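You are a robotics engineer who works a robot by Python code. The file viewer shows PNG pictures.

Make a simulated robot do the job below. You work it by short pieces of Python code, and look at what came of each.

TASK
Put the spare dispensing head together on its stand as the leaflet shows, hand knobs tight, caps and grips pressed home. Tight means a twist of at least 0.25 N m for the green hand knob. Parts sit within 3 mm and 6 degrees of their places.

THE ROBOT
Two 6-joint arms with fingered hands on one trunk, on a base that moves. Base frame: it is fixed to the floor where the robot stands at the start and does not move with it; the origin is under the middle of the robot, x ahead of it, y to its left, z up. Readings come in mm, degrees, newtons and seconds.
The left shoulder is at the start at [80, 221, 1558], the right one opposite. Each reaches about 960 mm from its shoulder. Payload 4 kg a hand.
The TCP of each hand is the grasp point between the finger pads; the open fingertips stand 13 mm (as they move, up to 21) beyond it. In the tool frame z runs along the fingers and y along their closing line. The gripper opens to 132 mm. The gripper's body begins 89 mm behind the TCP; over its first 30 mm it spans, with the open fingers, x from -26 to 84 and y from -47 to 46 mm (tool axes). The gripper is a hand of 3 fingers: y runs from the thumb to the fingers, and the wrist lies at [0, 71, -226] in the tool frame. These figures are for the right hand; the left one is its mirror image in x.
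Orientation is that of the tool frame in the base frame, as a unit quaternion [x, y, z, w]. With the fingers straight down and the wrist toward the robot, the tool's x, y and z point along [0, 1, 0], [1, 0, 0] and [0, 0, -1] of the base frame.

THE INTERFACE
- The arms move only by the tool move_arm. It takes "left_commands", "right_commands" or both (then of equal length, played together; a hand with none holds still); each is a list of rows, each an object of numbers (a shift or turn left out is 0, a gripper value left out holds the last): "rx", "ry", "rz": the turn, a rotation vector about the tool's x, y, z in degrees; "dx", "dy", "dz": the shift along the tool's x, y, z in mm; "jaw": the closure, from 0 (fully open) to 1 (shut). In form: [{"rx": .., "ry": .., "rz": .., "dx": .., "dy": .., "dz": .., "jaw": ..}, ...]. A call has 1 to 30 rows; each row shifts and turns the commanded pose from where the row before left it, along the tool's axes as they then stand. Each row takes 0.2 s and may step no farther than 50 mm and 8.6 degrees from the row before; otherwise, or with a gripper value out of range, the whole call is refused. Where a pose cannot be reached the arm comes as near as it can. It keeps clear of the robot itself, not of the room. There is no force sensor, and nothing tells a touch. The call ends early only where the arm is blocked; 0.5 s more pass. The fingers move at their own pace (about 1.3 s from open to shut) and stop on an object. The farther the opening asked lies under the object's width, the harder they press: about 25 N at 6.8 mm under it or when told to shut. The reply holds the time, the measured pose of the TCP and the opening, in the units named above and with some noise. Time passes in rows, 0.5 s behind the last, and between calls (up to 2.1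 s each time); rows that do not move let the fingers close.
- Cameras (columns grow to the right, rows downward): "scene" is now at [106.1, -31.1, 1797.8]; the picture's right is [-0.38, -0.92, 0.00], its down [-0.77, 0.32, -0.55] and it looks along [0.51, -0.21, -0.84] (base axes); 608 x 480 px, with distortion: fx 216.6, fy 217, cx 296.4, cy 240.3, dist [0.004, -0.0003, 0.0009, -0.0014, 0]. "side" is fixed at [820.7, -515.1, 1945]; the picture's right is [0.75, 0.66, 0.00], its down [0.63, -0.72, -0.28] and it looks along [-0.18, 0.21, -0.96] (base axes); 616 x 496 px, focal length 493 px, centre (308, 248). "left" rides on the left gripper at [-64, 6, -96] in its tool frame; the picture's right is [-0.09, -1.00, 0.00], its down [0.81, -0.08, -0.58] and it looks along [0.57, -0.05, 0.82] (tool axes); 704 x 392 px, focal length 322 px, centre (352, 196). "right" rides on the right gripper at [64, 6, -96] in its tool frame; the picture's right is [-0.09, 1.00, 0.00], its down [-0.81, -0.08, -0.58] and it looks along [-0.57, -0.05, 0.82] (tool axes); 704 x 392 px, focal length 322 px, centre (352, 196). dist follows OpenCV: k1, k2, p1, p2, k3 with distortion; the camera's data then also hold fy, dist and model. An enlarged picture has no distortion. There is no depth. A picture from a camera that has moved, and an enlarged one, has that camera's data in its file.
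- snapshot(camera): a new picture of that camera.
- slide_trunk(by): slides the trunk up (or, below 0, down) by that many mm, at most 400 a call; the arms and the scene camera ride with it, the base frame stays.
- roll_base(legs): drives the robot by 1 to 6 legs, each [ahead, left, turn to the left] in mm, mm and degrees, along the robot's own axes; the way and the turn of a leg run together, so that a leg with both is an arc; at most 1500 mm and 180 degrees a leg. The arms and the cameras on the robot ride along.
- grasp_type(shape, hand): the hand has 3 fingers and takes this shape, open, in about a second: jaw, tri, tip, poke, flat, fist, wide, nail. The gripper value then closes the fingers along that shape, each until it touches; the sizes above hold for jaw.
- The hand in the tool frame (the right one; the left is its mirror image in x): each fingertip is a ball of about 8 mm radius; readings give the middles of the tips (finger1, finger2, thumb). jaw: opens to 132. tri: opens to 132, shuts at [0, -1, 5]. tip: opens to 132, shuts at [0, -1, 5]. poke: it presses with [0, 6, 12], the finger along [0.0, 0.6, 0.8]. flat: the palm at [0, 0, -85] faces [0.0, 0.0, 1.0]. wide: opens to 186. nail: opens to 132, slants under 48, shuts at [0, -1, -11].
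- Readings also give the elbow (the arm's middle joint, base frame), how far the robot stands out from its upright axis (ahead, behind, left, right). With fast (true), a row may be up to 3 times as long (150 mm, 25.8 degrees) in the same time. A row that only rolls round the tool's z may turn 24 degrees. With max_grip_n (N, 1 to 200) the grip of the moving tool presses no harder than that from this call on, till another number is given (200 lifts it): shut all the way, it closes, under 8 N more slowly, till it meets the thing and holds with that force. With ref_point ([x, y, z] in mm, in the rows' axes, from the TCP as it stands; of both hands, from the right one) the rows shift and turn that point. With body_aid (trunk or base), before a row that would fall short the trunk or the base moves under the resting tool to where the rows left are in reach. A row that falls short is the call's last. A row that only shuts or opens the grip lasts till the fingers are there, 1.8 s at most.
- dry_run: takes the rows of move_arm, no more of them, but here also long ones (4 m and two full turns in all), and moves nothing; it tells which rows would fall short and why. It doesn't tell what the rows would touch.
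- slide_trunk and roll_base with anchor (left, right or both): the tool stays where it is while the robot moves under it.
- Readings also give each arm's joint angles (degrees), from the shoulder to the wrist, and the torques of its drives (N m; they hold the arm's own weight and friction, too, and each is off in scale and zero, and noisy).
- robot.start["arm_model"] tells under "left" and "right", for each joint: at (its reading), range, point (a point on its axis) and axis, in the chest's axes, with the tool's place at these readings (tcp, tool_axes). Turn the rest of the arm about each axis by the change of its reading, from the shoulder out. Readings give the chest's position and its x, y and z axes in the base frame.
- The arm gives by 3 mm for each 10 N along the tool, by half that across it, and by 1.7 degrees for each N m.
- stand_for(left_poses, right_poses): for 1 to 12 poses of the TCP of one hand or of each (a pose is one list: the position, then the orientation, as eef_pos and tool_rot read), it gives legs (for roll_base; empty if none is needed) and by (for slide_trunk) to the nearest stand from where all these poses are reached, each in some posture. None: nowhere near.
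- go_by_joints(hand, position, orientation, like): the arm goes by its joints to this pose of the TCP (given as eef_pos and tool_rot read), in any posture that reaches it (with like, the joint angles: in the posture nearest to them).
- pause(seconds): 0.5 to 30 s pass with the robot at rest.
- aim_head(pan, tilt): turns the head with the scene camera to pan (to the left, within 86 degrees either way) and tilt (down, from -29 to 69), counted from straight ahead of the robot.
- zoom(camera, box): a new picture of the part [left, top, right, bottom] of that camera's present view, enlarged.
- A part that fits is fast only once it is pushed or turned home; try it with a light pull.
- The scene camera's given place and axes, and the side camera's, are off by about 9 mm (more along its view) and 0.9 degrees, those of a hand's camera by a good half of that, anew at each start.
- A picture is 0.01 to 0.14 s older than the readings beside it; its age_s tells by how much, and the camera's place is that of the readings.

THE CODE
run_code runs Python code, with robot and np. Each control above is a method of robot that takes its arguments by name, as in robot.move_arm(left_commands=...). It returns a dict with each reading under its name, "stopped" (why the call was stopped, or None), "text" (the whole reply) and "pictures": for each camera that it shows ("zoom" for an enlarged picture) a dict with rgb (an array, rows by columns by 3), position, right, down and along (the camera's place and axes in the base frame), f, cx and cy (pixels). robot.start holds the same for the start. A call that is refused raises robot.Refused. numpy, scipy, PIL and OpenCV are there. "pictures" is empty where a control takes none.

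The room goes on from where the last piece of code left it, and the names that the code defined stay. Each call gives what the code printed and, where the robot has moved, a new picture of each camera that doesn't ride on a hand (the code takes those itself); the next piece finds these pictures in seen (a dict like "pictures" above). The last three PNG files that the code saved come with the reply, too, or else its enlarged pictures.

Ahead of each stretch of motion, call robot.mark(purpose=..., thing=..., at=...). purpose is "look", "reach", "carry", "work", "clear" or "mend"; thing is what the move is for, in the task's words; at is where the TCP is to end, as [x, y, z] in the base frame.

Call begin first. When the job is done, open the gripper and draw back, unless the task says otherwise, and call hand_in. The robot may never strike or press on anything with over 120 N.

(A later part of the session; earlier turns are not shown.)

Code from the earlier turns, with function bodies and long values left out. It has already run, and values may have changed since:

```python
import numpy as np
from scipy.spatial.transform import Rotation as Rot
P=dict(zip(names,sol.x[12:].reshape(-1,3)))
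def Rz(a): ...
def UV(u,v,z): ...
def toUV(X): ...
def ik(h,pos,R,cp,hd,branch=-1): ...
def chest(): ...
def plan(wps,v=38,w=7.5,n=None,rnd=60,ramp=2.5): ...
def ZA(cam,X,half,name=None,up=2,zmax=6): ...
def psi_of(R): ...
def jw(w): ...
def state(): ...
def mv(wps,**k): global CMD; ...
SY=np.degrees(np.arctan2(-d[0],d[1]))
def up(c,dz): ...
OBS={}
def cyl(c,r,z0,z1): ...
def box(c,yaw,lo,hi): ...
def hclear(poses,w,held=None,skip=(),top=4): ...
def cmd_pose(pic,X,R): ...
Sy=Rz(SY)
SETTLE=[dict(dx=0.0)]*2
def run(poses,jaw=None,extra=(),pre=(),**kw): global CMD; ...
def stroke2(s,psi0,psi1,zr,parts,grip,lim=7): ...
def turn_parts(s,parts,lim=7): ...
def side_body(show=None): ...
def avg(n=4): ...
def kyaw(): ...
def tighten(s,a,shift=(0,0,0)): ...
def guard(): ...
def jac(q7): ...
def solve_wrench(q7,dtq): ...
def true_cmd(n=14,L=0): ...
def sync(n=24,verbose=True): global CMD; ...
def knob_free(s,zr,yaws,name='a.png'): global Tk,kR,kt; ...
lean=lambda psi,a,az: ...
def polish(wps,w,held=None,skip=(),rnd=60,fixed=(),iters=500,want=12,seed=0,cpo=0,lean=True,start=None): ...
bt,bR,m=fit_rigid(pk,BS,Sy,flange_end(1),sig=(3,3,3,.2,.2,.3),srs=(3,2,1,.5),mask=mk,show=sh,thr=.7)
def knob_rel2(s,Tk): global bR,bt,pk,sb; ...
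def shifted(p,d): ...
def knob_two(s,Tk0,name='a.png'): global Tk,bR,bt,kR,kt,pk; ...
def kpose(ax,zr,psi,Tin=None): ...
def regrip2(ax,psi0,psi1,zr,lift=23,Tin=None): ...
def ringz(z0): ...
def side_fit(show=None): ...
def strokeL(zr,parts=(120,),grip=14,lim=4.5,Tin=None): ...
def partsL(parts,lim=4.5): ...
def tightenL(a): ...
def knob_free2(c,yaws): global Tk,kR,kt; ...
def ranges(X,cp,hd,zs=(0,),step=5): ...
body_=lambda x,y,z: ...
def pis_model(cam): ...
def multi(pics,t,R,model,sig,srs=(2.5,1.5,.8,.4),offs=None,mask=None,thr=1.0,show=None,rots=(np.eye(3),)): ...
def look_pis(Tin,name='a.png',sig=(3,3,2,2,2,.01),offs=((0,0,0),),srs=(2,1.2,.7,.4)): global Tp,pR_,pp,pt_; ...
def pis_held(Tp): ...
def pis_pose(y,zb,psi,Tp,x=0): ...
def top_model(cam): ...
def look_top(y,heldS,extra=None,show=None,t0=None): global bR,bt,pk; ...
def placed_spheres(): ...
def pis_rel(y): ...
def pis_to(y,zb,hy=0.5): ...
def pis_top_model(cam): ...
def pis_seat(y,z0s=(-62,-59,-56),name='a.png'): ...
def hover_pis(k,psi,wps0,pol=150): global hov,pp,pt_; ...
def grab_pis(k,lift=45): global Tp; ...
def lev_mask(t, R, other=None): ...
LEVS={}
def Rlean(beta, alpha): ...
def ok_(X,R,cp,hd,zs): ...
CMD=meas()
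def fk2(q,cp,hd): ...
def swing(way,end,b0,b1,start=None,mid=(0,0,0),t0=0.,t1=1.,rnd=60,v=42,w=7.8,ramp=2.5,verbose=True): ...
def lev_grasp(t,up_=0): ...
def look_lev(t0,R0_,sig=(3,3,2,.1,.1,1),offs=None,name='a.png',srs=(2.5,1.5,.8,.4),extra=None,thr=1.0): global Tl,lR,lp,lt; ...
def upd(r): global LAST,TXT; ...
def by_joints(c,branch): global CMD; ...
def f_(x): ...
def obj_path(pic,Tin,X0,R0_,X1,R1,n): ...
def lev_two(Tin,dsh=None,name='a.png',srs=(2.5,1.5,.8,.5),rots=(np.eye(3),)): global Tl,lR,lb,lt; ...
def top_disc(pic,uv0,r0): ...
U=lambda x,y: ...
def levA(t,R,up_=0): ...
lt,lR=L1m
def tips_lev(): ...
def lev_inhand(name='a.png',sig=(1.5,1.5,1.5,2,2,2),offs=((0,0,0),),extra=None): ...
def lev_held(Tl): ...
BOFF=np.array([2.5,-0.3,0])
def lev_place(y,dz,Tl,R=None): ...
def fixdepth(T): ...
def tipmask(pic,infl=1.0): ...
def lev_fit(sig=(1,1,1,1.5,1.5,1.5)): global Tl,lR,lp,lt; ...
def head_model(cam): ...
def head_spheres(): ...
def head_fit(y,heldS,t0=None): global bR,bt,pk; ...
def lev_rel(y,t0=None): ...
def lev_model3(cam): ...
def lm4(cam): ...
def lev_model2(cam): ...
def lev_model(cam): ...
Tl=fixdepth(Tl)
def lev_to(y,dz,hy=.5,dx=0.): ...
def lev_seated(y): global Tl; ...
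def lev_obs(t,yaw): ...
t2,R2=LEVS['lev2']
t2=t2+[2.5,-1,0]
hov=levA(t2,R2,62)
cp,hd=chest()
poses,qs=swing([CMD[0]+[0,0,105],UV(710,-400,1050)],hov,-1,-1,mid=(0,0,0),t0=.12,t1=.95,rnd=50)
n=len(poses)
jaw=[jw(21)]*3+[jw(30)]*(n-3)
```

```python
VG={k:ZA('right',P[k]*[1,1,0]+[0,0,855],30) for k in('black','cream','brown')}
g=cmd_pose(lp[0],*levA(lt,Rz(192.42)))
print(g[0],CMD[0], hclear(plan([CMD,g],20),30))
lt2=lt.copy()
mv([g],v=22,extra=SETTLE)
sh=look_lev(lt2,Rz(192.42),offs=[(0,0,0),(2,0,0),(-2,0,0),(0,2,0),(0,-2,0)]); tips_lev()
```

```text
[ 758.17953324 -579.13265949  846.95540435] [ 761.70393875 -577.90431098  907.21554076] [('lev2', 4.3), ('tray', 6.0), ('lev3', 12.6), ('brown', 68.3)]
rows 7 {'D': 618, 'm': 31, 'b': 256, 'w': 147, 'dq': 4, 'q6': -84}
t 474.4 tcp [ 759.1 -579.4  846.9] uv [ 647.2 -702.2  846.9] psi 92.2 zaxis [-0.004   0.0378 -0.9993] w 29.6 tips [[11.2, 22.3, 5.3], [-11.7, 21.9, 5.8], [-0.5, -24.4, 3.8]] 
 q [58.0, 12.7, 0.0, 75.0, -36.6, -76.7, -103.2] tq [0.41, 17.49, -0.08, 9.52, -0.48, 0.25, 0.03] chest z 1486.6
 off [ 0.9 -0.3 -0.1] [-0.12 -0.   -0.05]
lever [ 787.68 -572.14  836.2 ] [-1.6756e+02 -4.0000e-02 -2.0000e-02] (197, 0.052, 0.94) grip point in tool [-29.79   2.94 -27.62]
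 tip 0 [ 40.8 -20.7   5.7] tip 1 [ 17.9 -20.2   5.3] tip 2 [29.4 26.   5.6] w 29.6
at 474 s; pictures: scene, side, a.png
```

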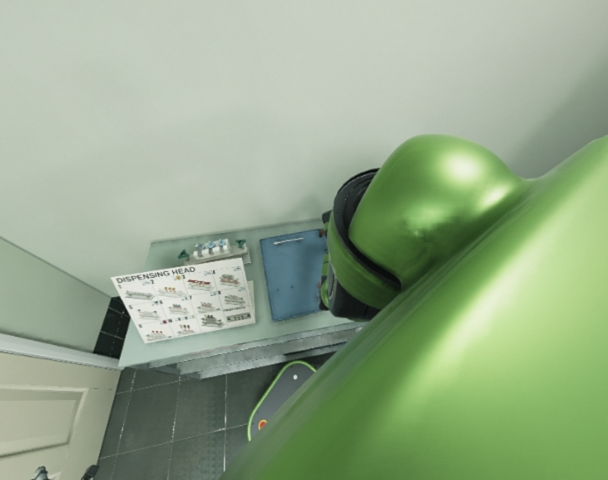

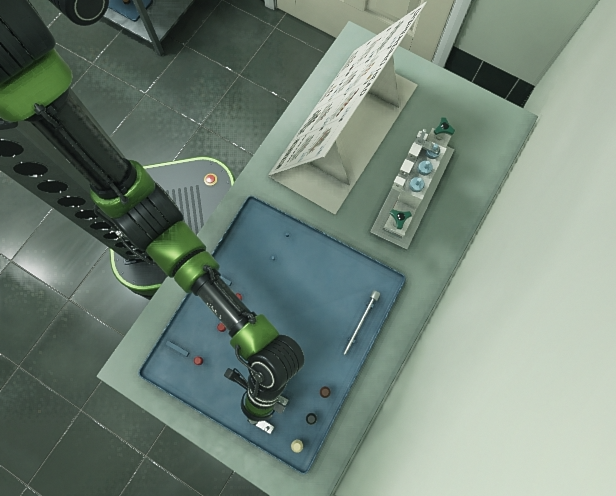

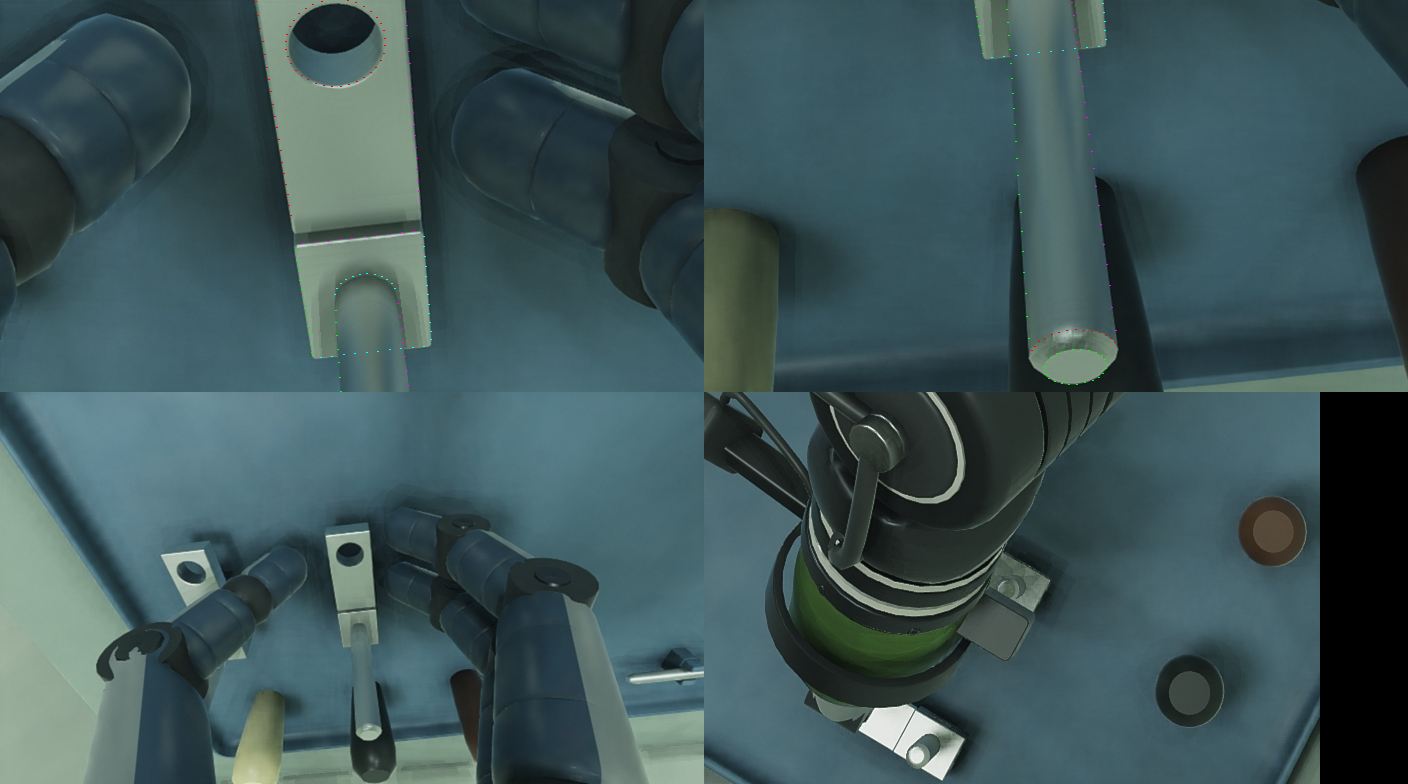

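```python
g=cmd_pose(lp[0],*levA(lt,Rz(192.44))); d=g[0]-CMD[0]; print(d.round(2))
g=(CMD[0]+d*[.8,.8,.6],CMD[1])
run([g],jaw=[jw(22)],extra=[dict(jaw=1.0)],max_grip_n=14)
sh=lev_inhand()
```

```text
[-0.95  1.78 -1.59]
rows 2 {'D': 618, 'm': 39, 'b': 255, 'w': 152, 'dq': 0, 'q6': -76}
t 476.2 tcp [ 757.2 -578.   846.8] uv [ 645.6 -700.5  846.8] psi 92.2 zaxis [-0.002   0.038  -0.9993] w 12.7 tips [[12.2, 13.0, 5.3], [-11.3, 13.2, 4.9], [0.5, -15.0, 3.0]] 
 q [57.8, 12.5, 0.0, 75.1, -36.6, -76.7, -103.0] tq [0.13, 16.79, -0.14, 10.22, -0.46, 0.19, 0.02] chest z 1486.6
 off [-0.2 -0.3  0.8] [-0.11 -0.12 -0.05]
lever [ 788.48 -571.26  836.63] [-166.75    0.78    0.55] (175, 0.04, 0.93) grip point in tool [-30.05   1.54 -29.22]
 tip 0 [ 42.2 -14.    4.4] tip 1 [ 18.7 -13.7   4.7] tip 2 [31.1 14.3  5.2] w 12.7
at 476 s; pictures: scene, side, a.png
```

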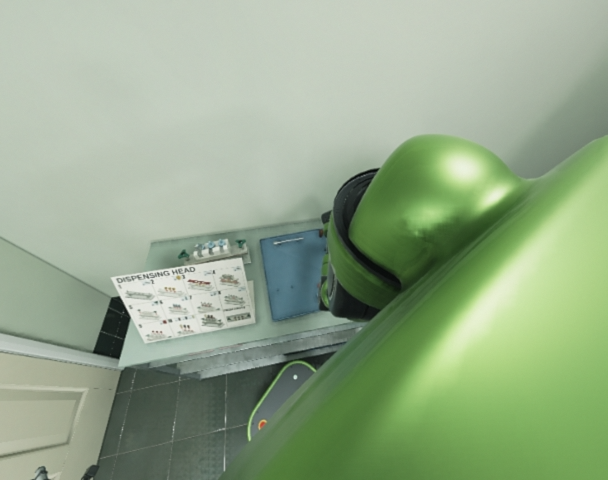

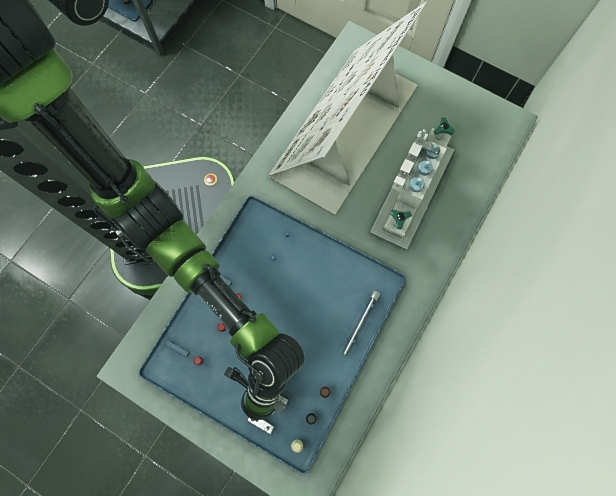

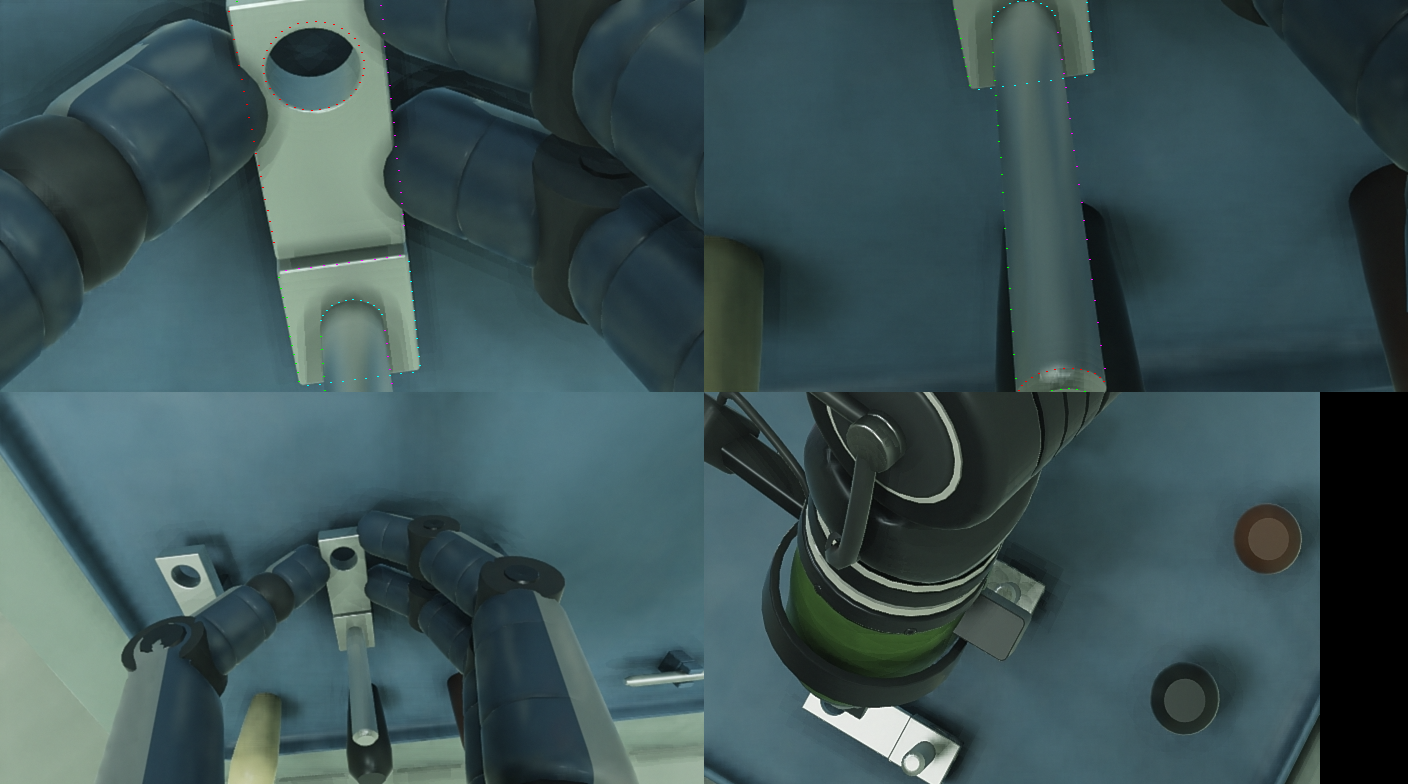

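```python
sync(40)
OBS.pop('lev2')
hov=lev_place(0,34,Tl); print(toUV(hov[0]),psi_of(hov[1]),ik('right',*hov,*chest(),-1)['q'])
for way,mid,t0,t1 in [([CMD[0]+[0,0,110],UV(710,-400,1050),hov[0]+[0,0,62]],(0,0,0),.08,.88),([CMD[0]+[0,0,120],UV(710,-400,1055),hov[0]+[0,0,70]],(0,0,0),.08,.86)]:
    poses,qs=swing(way,hov,-1,-1,mid=mid,t0=t0,t1=t1,rnd=50)
    print(hclear(poses,14,held=lev_held(Tl),top=6), hclear(poses[3:-3],14,held=lev_held(Tl)))
    print([ (p-CMD[0]).round(1).tolist() for p,R in poses[:4]],[ (p-hov[0]).round(1).tolist() for p,R in poses[-5:]])
```

```text
sync n 40 rms 0.97 drift [-0.03 -0.07  0.08] [ 0.02  0.09 -0.  ] meas-cmd [-0.2  -0.22  0.72 -0.13 -0.2  -0.05]
[ 684.54967785 -122.7041399  1001.21642826] -86.82878214773125 [  7.54591643  34.57994014  66.59383726  31.38892789 -81.00389801
 121.49920848]
rows 35 margin 30 board,wall [48. 87.] max dq [ 3.  5. 12.  3.  0.  8.] J6 near 0 [-76.5 -76.5] qmax 117.0
[('tray', 2.1), ('pM', 4.1), ('body', 7.1), ('lL', 17.5), ('lev3', 17.7), ('pR', 19.2)] [('lL', 46.9), ('pR', 49.2), ('pM', 53.1), ('lev3', 54.4)]
[[0.0, -0.0, 7.4], [0.0, -0.0, 31.7], [0.0, 0.3, 67.6], [0.2, 4.1, 86.2]] [[13.2, -48.4, 59.6], [4.4, -16.0, 59.0], [0.0, 0.0, 26.2], [0.0, 0.0, 5.8], [0.0, 0.0, 0.0]]
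rows 36 margin 29 board,wall [48. 87.] max dq [ 3.  5. 12.  3.  0.  8.] J6 near 0 [-76.5 -76.5] qmax 118.0
[('tray', 2.0), ('pM', 4.1), ('body', 7.1), ('lL', 17.5), ('lev3', 17.6), ('pR', 19.2)] [('lL', 43.2), ('lev3', 52.7), ('pM', 55.1), ('pR', 56.9)]
[[0.0, -0.0, 7.3], [0.0, -0.0, 31.2], [0.0, 0.0, 68.0], [0.1, 1.6, 86.9]] [[12.6, -46.1, 67.2], [2.8, -10.1, 62.1], [0.0, 0.0, 25.8], [0.0, 0.0, 5.7], [0.0, 0.0, 0.0]]
at 476 s; pictures: scene, side
```

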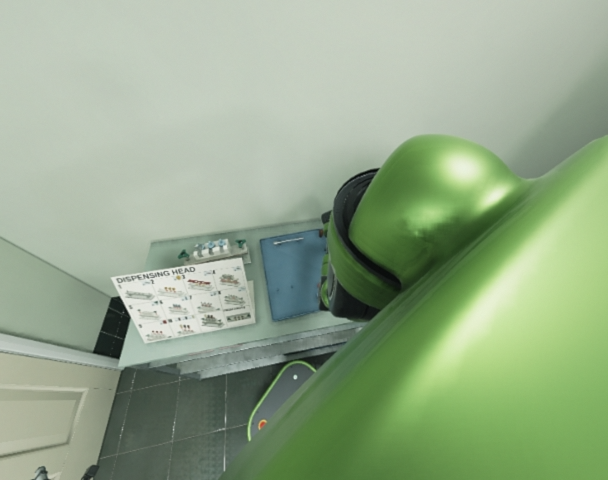

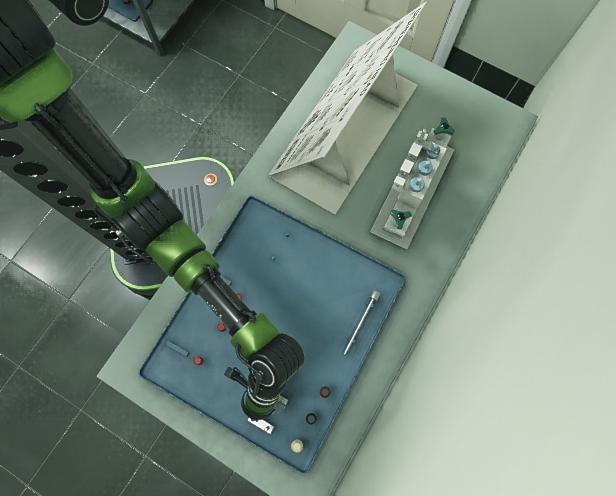

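```python
robot.mark(purpose='carry',thing='second lever',at=[float(x) for x in lev_place(0,6,Tl)[0]])
run(poses,extra=SETTLE)
sync(40)
d,hb,e=lev_rel(0,None)
```

```text
rows 38 {'D': 641, 'm': 29, 'b': 48, 'w': 87, 'dq': 12, 'q6': -81}
t 485.3 tcp [ 694.1   -3.1 1000.3] uv [ 683.1 -123.3 1000.3] psi -86.89 zaxis [ 0.0154 -0.0465 -0.9988] w 12.6 tips [[11.6, 12.3, 2.8], [-11.3, 13.2, 4.9], [0.5, -15.0, 3.0]] 
 q [7.6, 33.8, 0.0, 68.4, 31.4, -82.0, 122.0] tq [0.58, 26.78, -0.11, 10.32, 0.27, 0.4, -0.04] chest z 1486.8
 off [-1.4 -0.9 -0.9] [ 0.01  0.2  -0.07]
sync n 40 rms 1.0 drift [ 0.07  0.13 -0.23] [-0.09 -0.03  0.03] meas-cmd [-1.43 -1.02 -0.69  0.11  0.24 -0.1 ]
lever (219, 0.08, 0.92) [14.35 -0.23 -5.53] in tool [-30.57  -0.58  12.86] tip 0 [ 42.7 -13.3   6.8] tip 1 [ 19.7 -13.8   6.8] tip 2 [32.1 14.2  6.3] w 12.6
head [ 4.09  0.61 -0.92] [14.22  0.4  -1.58] (214, 0.098, 0.77)
hub [-1.11 -0.54 29.42] hub bottom [-0.37 -0.65 29.45] hole [-1.28 -0.41 31.9 ] rot [ 0.14 -0.62 -3.95]
at 485 s; pictures: scene, side, a.png
```

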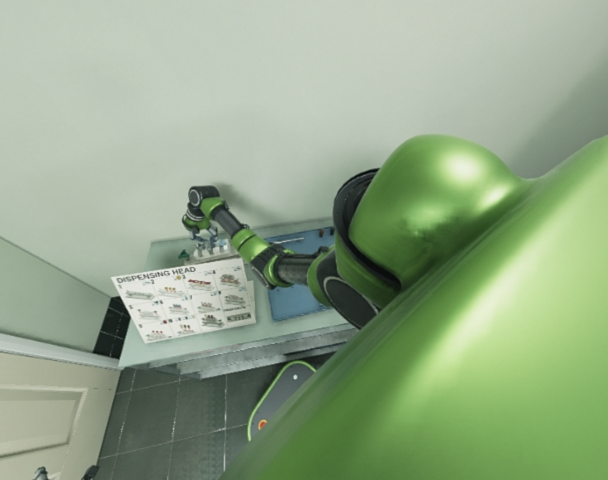

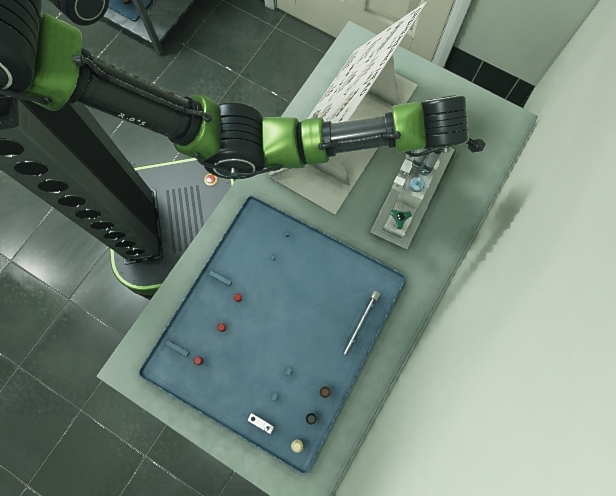

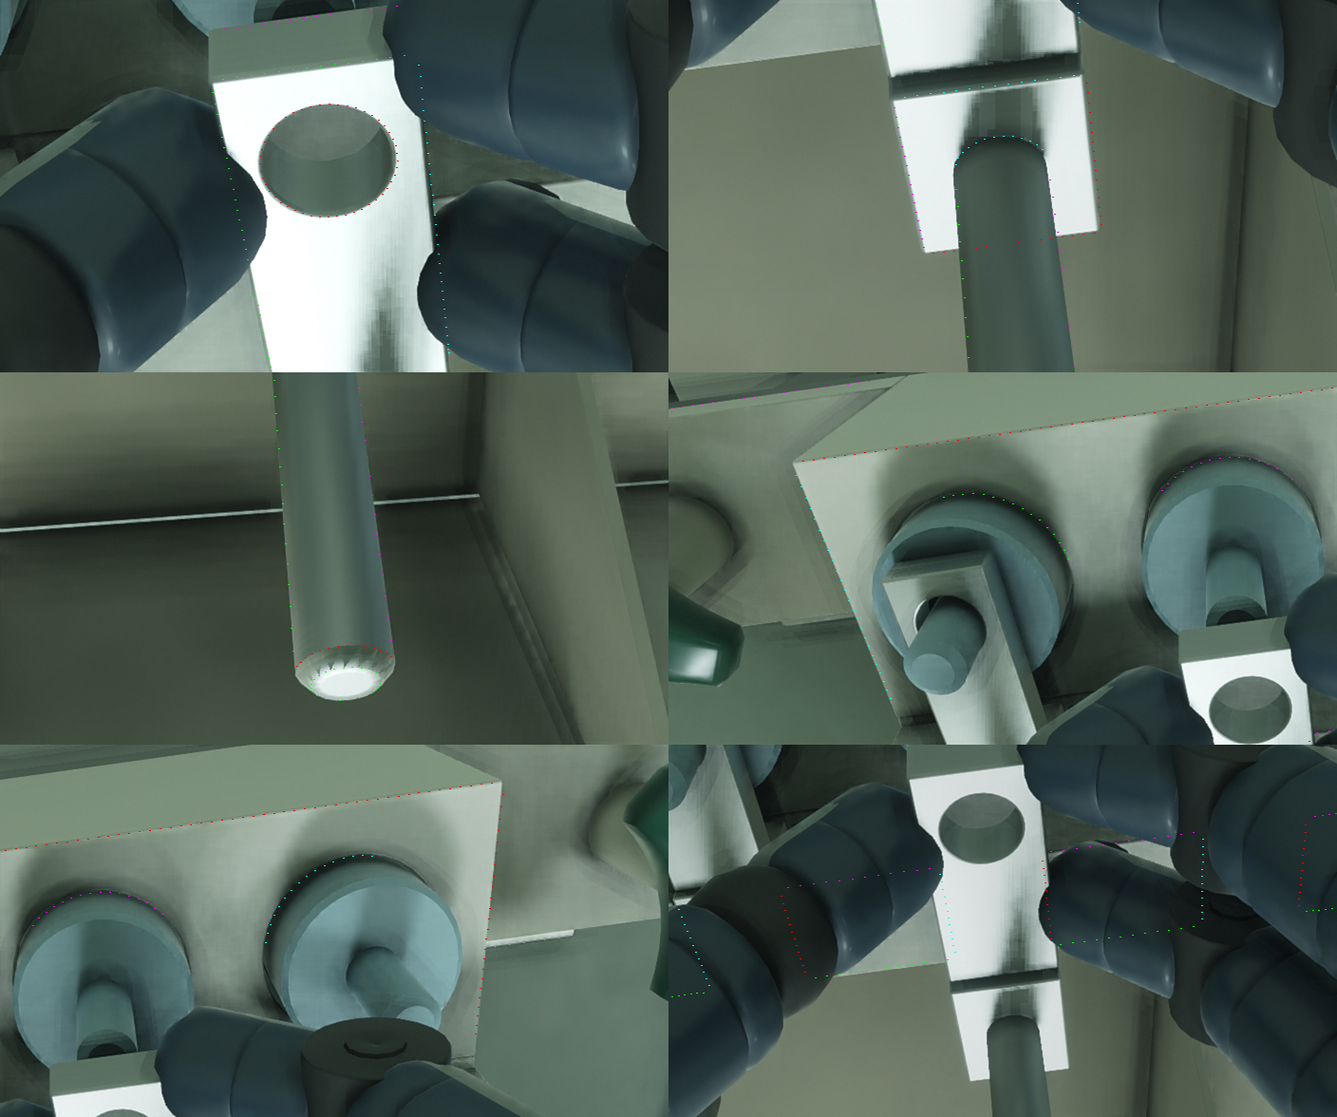

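```python
c=lev_to(0,25.5,hy=.3); print((c[0]-CMD[0]).round(2),np.degrees(Rot.from_matrix(c[1]@CMD[1].T).as_rotvec()).round(2))
mv([c],n=3,extra=SETTLE)
d,hb,e=lev_rel(0,bt)
```

```text
[ 1.47  0.54 -6.02] [-0.38  3.99 -0.13]
rows 5 {'D': 658, 'm': 34, 'b': 49, 'w': 79, 'dq': 3, 'q6': -81}
t 486.5 tcp [ 6.967e+02 -8.000e-01  9.949e+02] uv [ 686.  -121.5  994.9] psi -86.7 zaxis [-0.0483 -0.0519 -0.9975] w 12.6 tips [[11.6, 12.3, 2.8], [-11.3, 13.2, 4.9], [0.5, -15.0, 3.0]] 
 q [8.6, 36.5, 0.0, 62.6, 34.0, -81.9, 121.4] tq [0.34, 26.96, -0.19, 10.06, 0.32, 0.36, -0.02] chest z 1486.8
 off [-0.3  0.7 -0.1] [ 0.18 -0.09  0.04]
lever (216, 0.068, 0.9) [14.28  0.46 -1.81] in tool [-30.67  -0.55  12.86] tip 0 [ 42.8 -13.3   6.9] tip 1 [ 19.8 -13.8   6.8] tip 2 [32.2 14.2  6.4] w 12.6
head [4.52 0.25 0.62] [14.18  0.46 -0.08] (208, 0.072, 0.81)
hub [ 0.46  1.3  24.18] hub bottom [ 0.79  1.3  24.19] hole [ 0.41  1.37 25.27] rot [ 0.11  0.   -1.73]
at 487 s; pictures: scene, side, a.png
```

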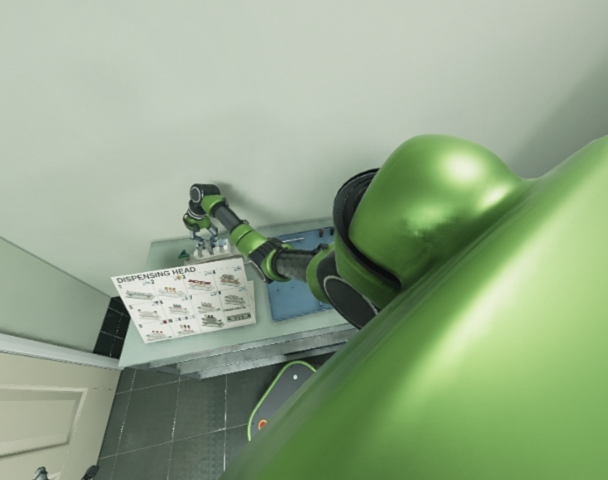

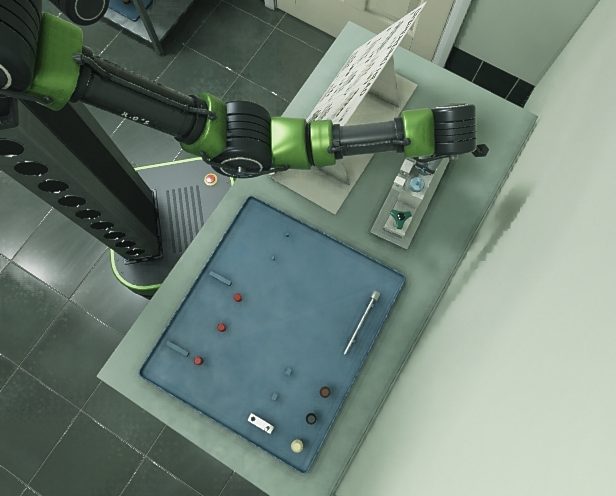

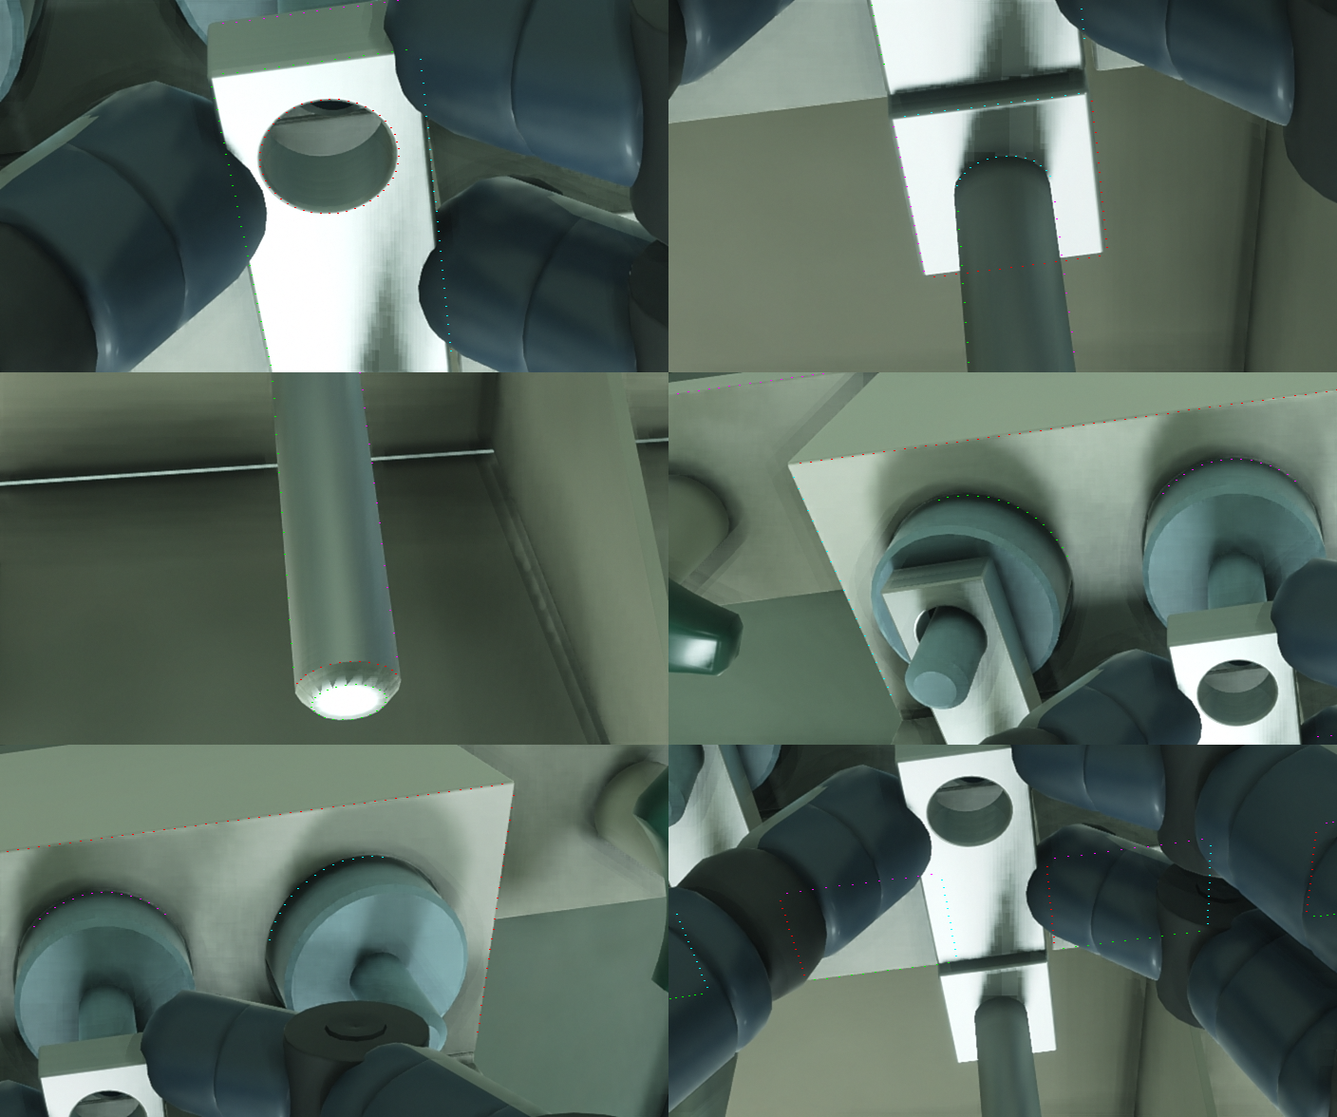

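```python
c=lev_to(0,23.2,hy=0); print((c[0]-CMD[0]).round(2),np.degrees(Rot.from_matrix(c[1]@CMD[1].T).as_rotvec()).round(2))
mv([c],n=3,extra=SETTLE)
d,hb,e=lev_rel(0,bt)
```

```text
[ 0.19 -1.35 -1.94] [-0.43  1.67 -0.1 ]
rows 5 {'D': 663, 'm': 33, 'b': 52, 'w': 76, 'dq': 1, 'q6': -82}
t 487.8 tcp [696.8  -2.8 992.6] uv [ 685.8 -123.5  992.6] psi -86.65 zaxis [-0.0816 -0.0597 -0.9949] w 12.6 tips [[11.6, 12.3, 2.8], [-11.3, 13.2, 4.9], [0.5, -15.0, 3.0]] 
 q [9.0, 37.7, 0.0, 60.1, 35.0, -82.5, 121.4] tq [0.18, 27.45, -0.16, 10.87, 0.26, 0.25, 0.02] chest z 1486.8
 off [-0.4  0.1 -0.4] [0.15 0.15 0.11]
lever (227, 0.084, 0.86) [14.22  0.46 -0.29] in tool [-30.5   -0.62  12.99] tip 0 [ 42.7 -13.3   6.7] tip 1 [ 19.7 -13.8   6.9] tip 2 [32.  14.2  6.3] w 12.6
head [3.3  0.47 0.29] [14.21  0.5  -0.1 ] (204, 0.07, 0.86)
hub [1.000e-02 7.000e-02 2.298e+01] hub bottom [ 0.05  0.07 22.98] hole [1.00e-02 8.00e-02 2.31e+01] rot [ 0.01 -0.05 -0.19]
at 488 s; pictures: scene, side, a.png
```

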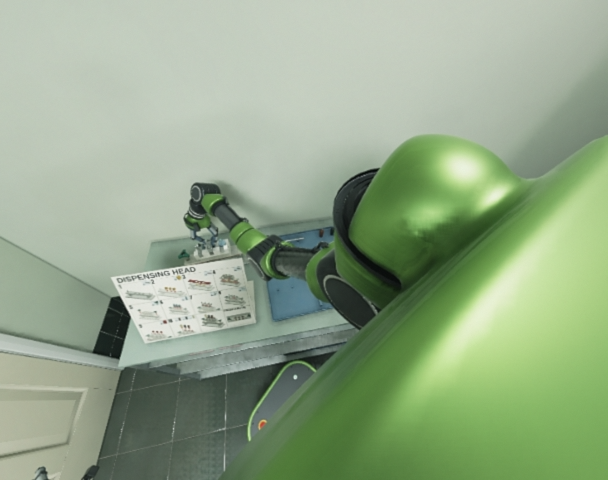

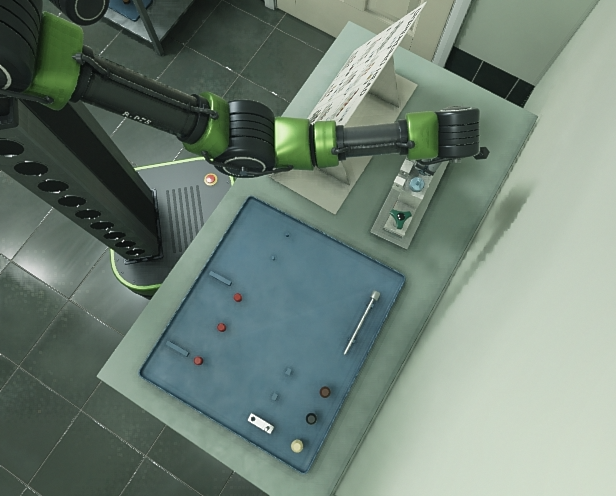

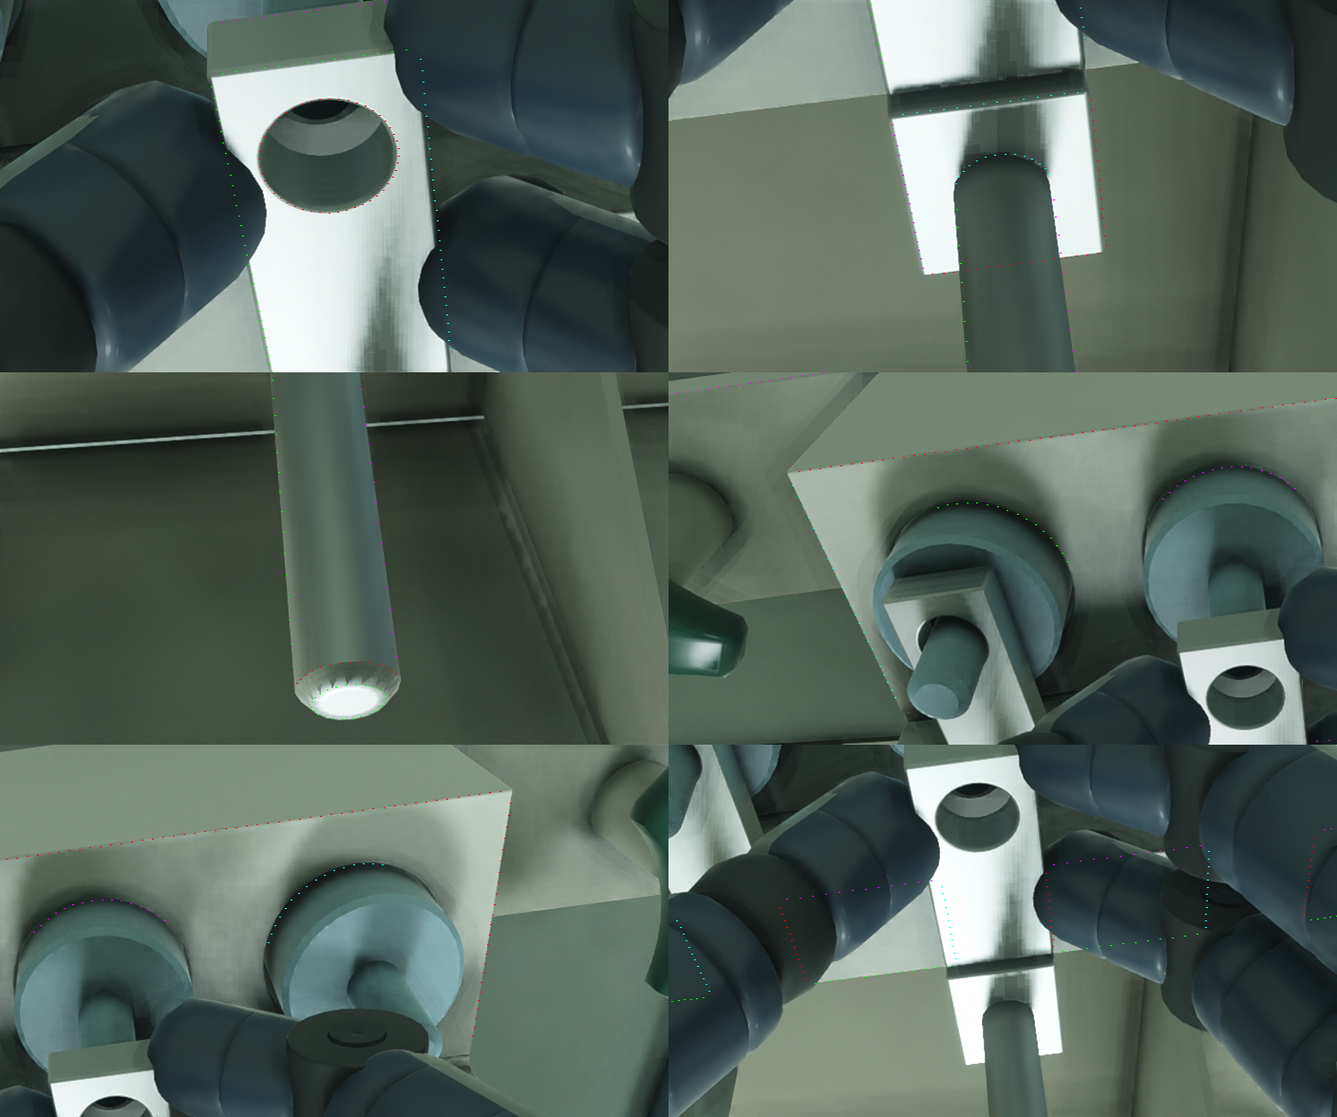

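```python
mv([up(CMD,-5)],n=3,extra=SETTLE)
d,hb,e=lev_rel(0,bt)
```

```text
rows 5 {'D': 665, 'm': 33, 'b': 52, 'w': 76, 'dq': 0, 'q6': -82}
t 488.9 tcp [696.5  -3.7 987.4] uv [ 685.3 -124.4  987.4] psi -86.65 zaxis [-0.0816 -0.0597 -0.9949] w 11.6 tips [[12.2, 9.8, 3.2], [-12.4, 11.4, 5.6], [0.1, -12.7, 3.1]] 
 q [9.0, 37.5, 0.0, 59.6, 35.0, -82.0, 121.1] tq [0.1, 27.59, -0.12, 10.81, 0.27, 0.21, 0.01] chest z 1486.8
 off [-0.7 -0.8 -0.6] [0.15 0.15 0.11]
lever (208, 0.082, 0.88) [12.8   0.74 -2.91] in tool [-29.9   -1.63  14.55] tip 0 [ 43.4 -10.6   5.8] tip 1 [ 18.8 -12.4   7. ] tip 2 [31.2 11.8  6.5] w 11.6
head [ 3.44 -0.36  1.13] [14.29  0.24  0.  ] (223, 0.087, 0.79)
hub [-0.19  0.03 16.9 ] hub bottom [ 0.35  0.11 16.92] hole [-0.32 -0.94 18.74] rot [-1.49  0.51 -2.92]
at 489 s; pictures: scene, side, a.png
```

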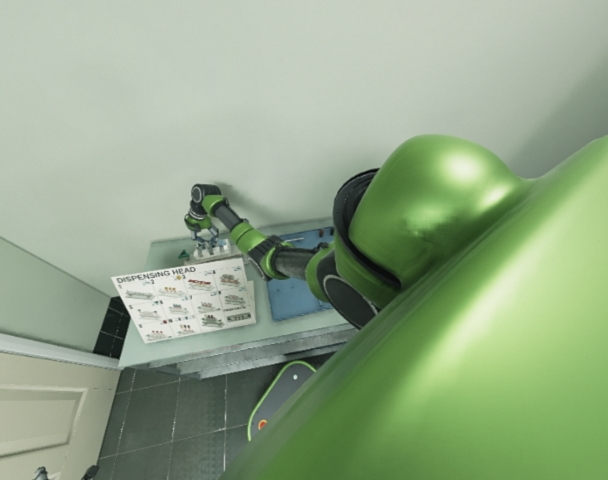

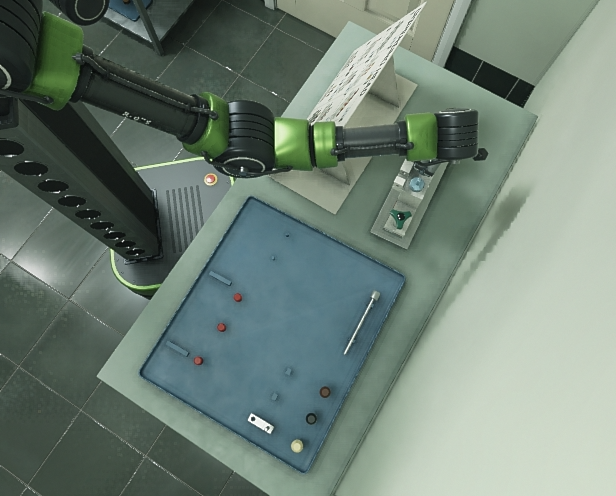

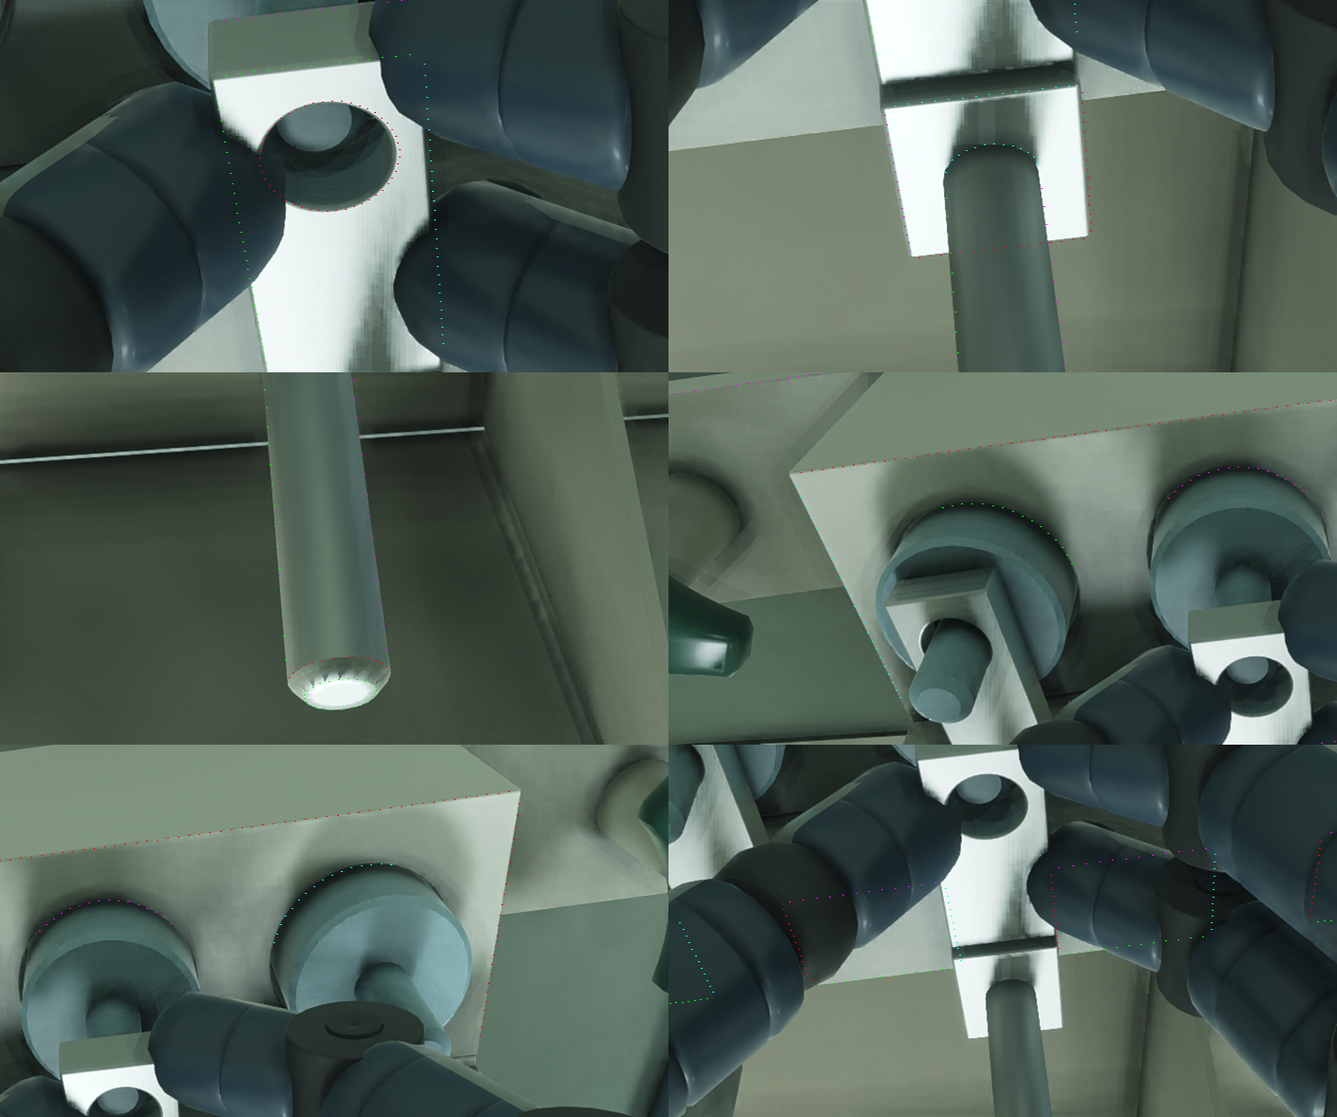

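```python
mv([(CMD[0]+[0,0,-10]+Sy@[0.2,0.6,0],CMD[1])],n=4,extra=SETTLE)
d,hb,e=lev_rel(0,bt)
```

```text
rows 6 {'D': 670, 'm': 34, 'b': 49, 'w': 76, 'dq': 1, 'q6': -81}
t 490.2 tcp [698.   -2.1 977.8] uv [ 687.1 -123.   977.8] psi -86.65 zaxis [-0.0816 -0.0597 -0.9949] w 11.6 tips [[12.2, 9.8, 3.2], [-12.4, 11.4, 5.6], [0.1, -12.7, 3.1]] 
 q [9.0, 37.9, 0.0, 57.3, 35.2, -80.4, 119.9] tq [-0.57, 27.14, -0.15, 10.22, 0.36, 0.32, 0.03] chest z 1486.8
 off [ 0.8  0.2 -0.2] [0.15 0.15 0.11]
lever (198, 0.063, 0.86) [14.27  0.18 -3.28] in tool [-30.14  -1.11  14.84] tip 0 [ 43.5 -11.2   5.7] tip 1 [ 18.8 -12.4   7. ] tip 2 [31.8 11.5  6.7] w 11.6
head [ 5.03  1.54 -0.11] [14.41  0.17  0.04] (224, 0.069, 0.83)
hub [0.82 0.49 6.49] hub bottom [1.44 0.49 6.51] hole [0.69 0.4  8.57] rot [-0.14  0.01 -3.32]
at 490 s; pictures: scene, side, a.png
```

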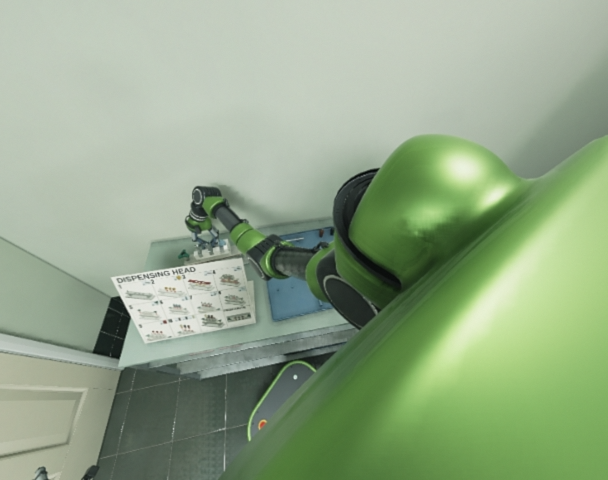

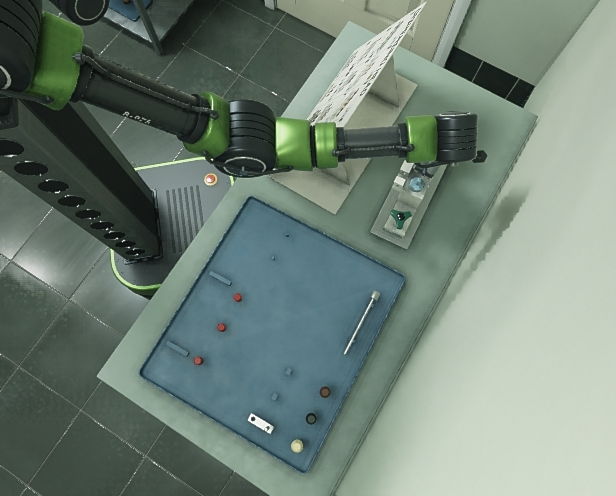

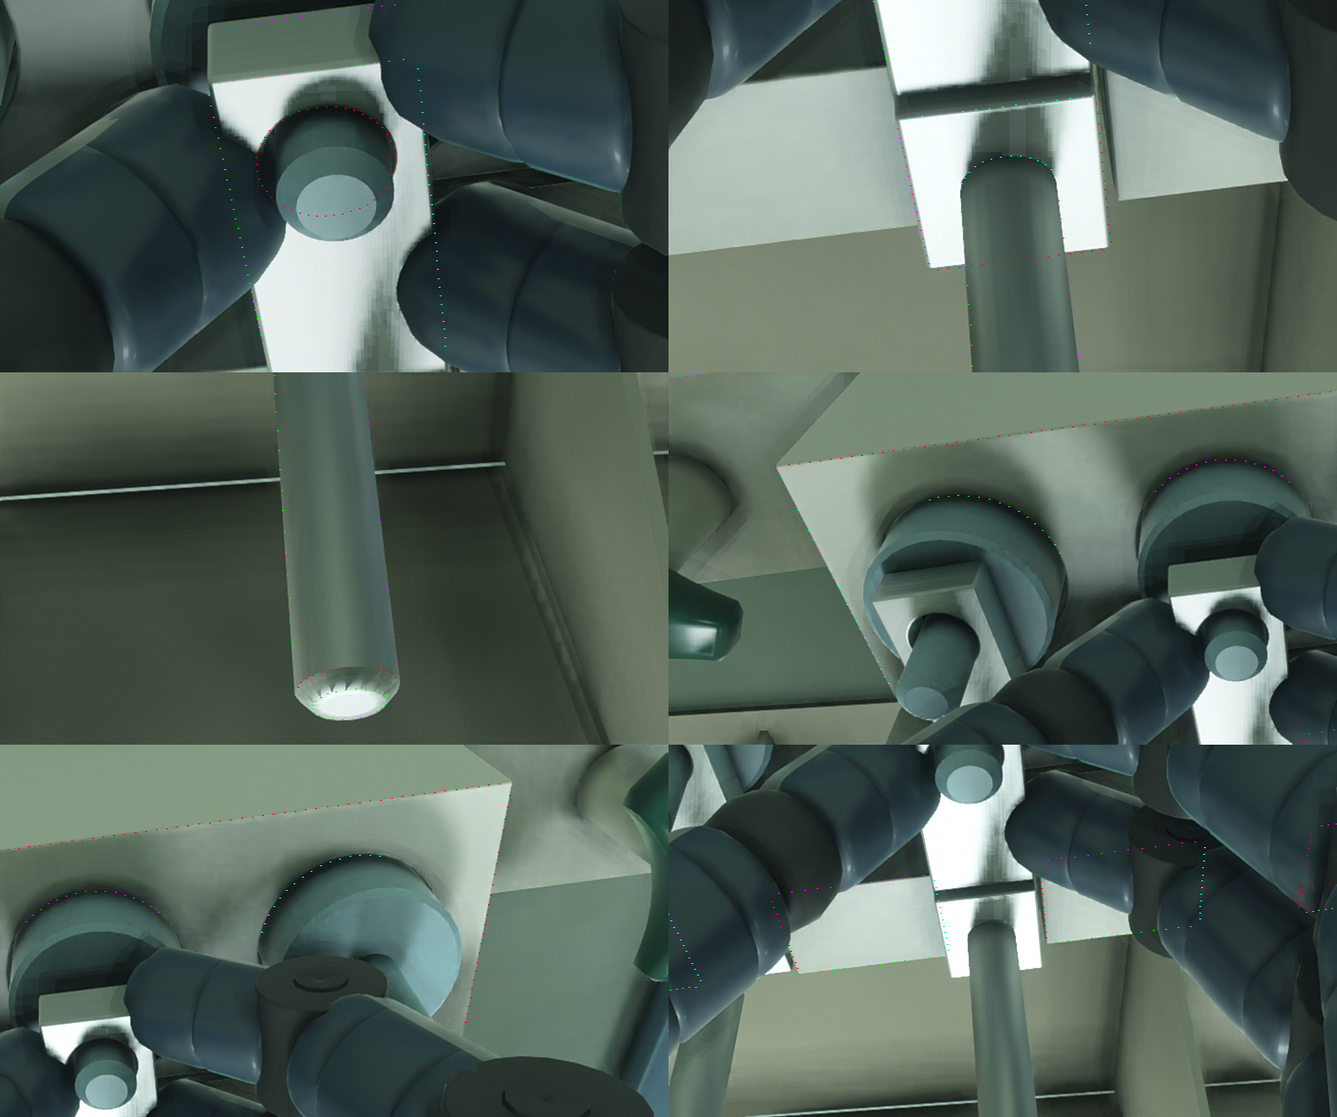

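```python
c=(CMD[0]+[0,0,-2.8]+Sy@[-1.1,-0.2,0],CMD[1])
mv([c],n=2,extra=[dict(dx=0.)])
robot.mark(purpose='clear',thing='second lever',at=[float(x) for x in CMD[0]+[0,0,70]])
upd(robot.move_arm(right_commands=[dict(jaw=jw(21))])); state()
d,hb,e=lev_seated(0)
```

```text
rows 3 {'D': 670, 'm': 36, 'b': 48, 'w': 76, 'dq': 0, 'q6': -79}
t 491.2 tcp [696.5  -4.1 974.9] uv [ 685.3 -124.7  974.9] psi -86.98 zaxis [-0.0793 -0.0633 -0.9948] w 11.6 tips [[12.2, 9.8, 3.2], [-12.4, 11.4, 5.6], [0.1, -12.7, 3.1]] 
 q [9.0, 37.6, 0.0, 57.4, 35.1, -80.0, 120.2] tq [0.45, 28.17, -0.13, 10.23, 0.34, 0.35, 0.01] chest z 1486.8
 off [ 0.3 -1.4 -0.3] [-0.08 -0.   -0.21]
t 492.6 tcp [696.6  -4.  975.3] uv [ 685.4 -124.7  975.3] psi -87.1 zaxis [-0.0816 -0.0614 -0.9948] w 19.2 tips [[12.6, 17.3, 5.7], [-12.6, 18.0, 5.0], [0.0, -19.3, 4.0]] 
 q [9.0, 37.7, 0.0, 57.3, 35.1, -80.0, 120.2] tq [0.19, 26.66, -0.14, 10.08, 0.21, 0.24, 0.02] chest z 1486.8
lever (258, 0.093, 0.8) [13.08 -0.15  0.19] in tool [-28.63  -1.44  18.25] tip 0 [ 42.1 -18.5   9.6] tip 1 [ 17.1 -19.   12.5] tip 2 [29.8 18.2 11. ] w 19.2
head [4.49 0.94 0.24] [14.32  0.1   0.04] (252, 0.06, 0.83)
hub [1.05 0.14 0.33] hub bottom [1.03 0.1  0.33] hole [ 1.05 -0.64  0.24] rot [-1.24 -0.24  0.14]
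at 493 s; pictures: scene, side, a.png
```

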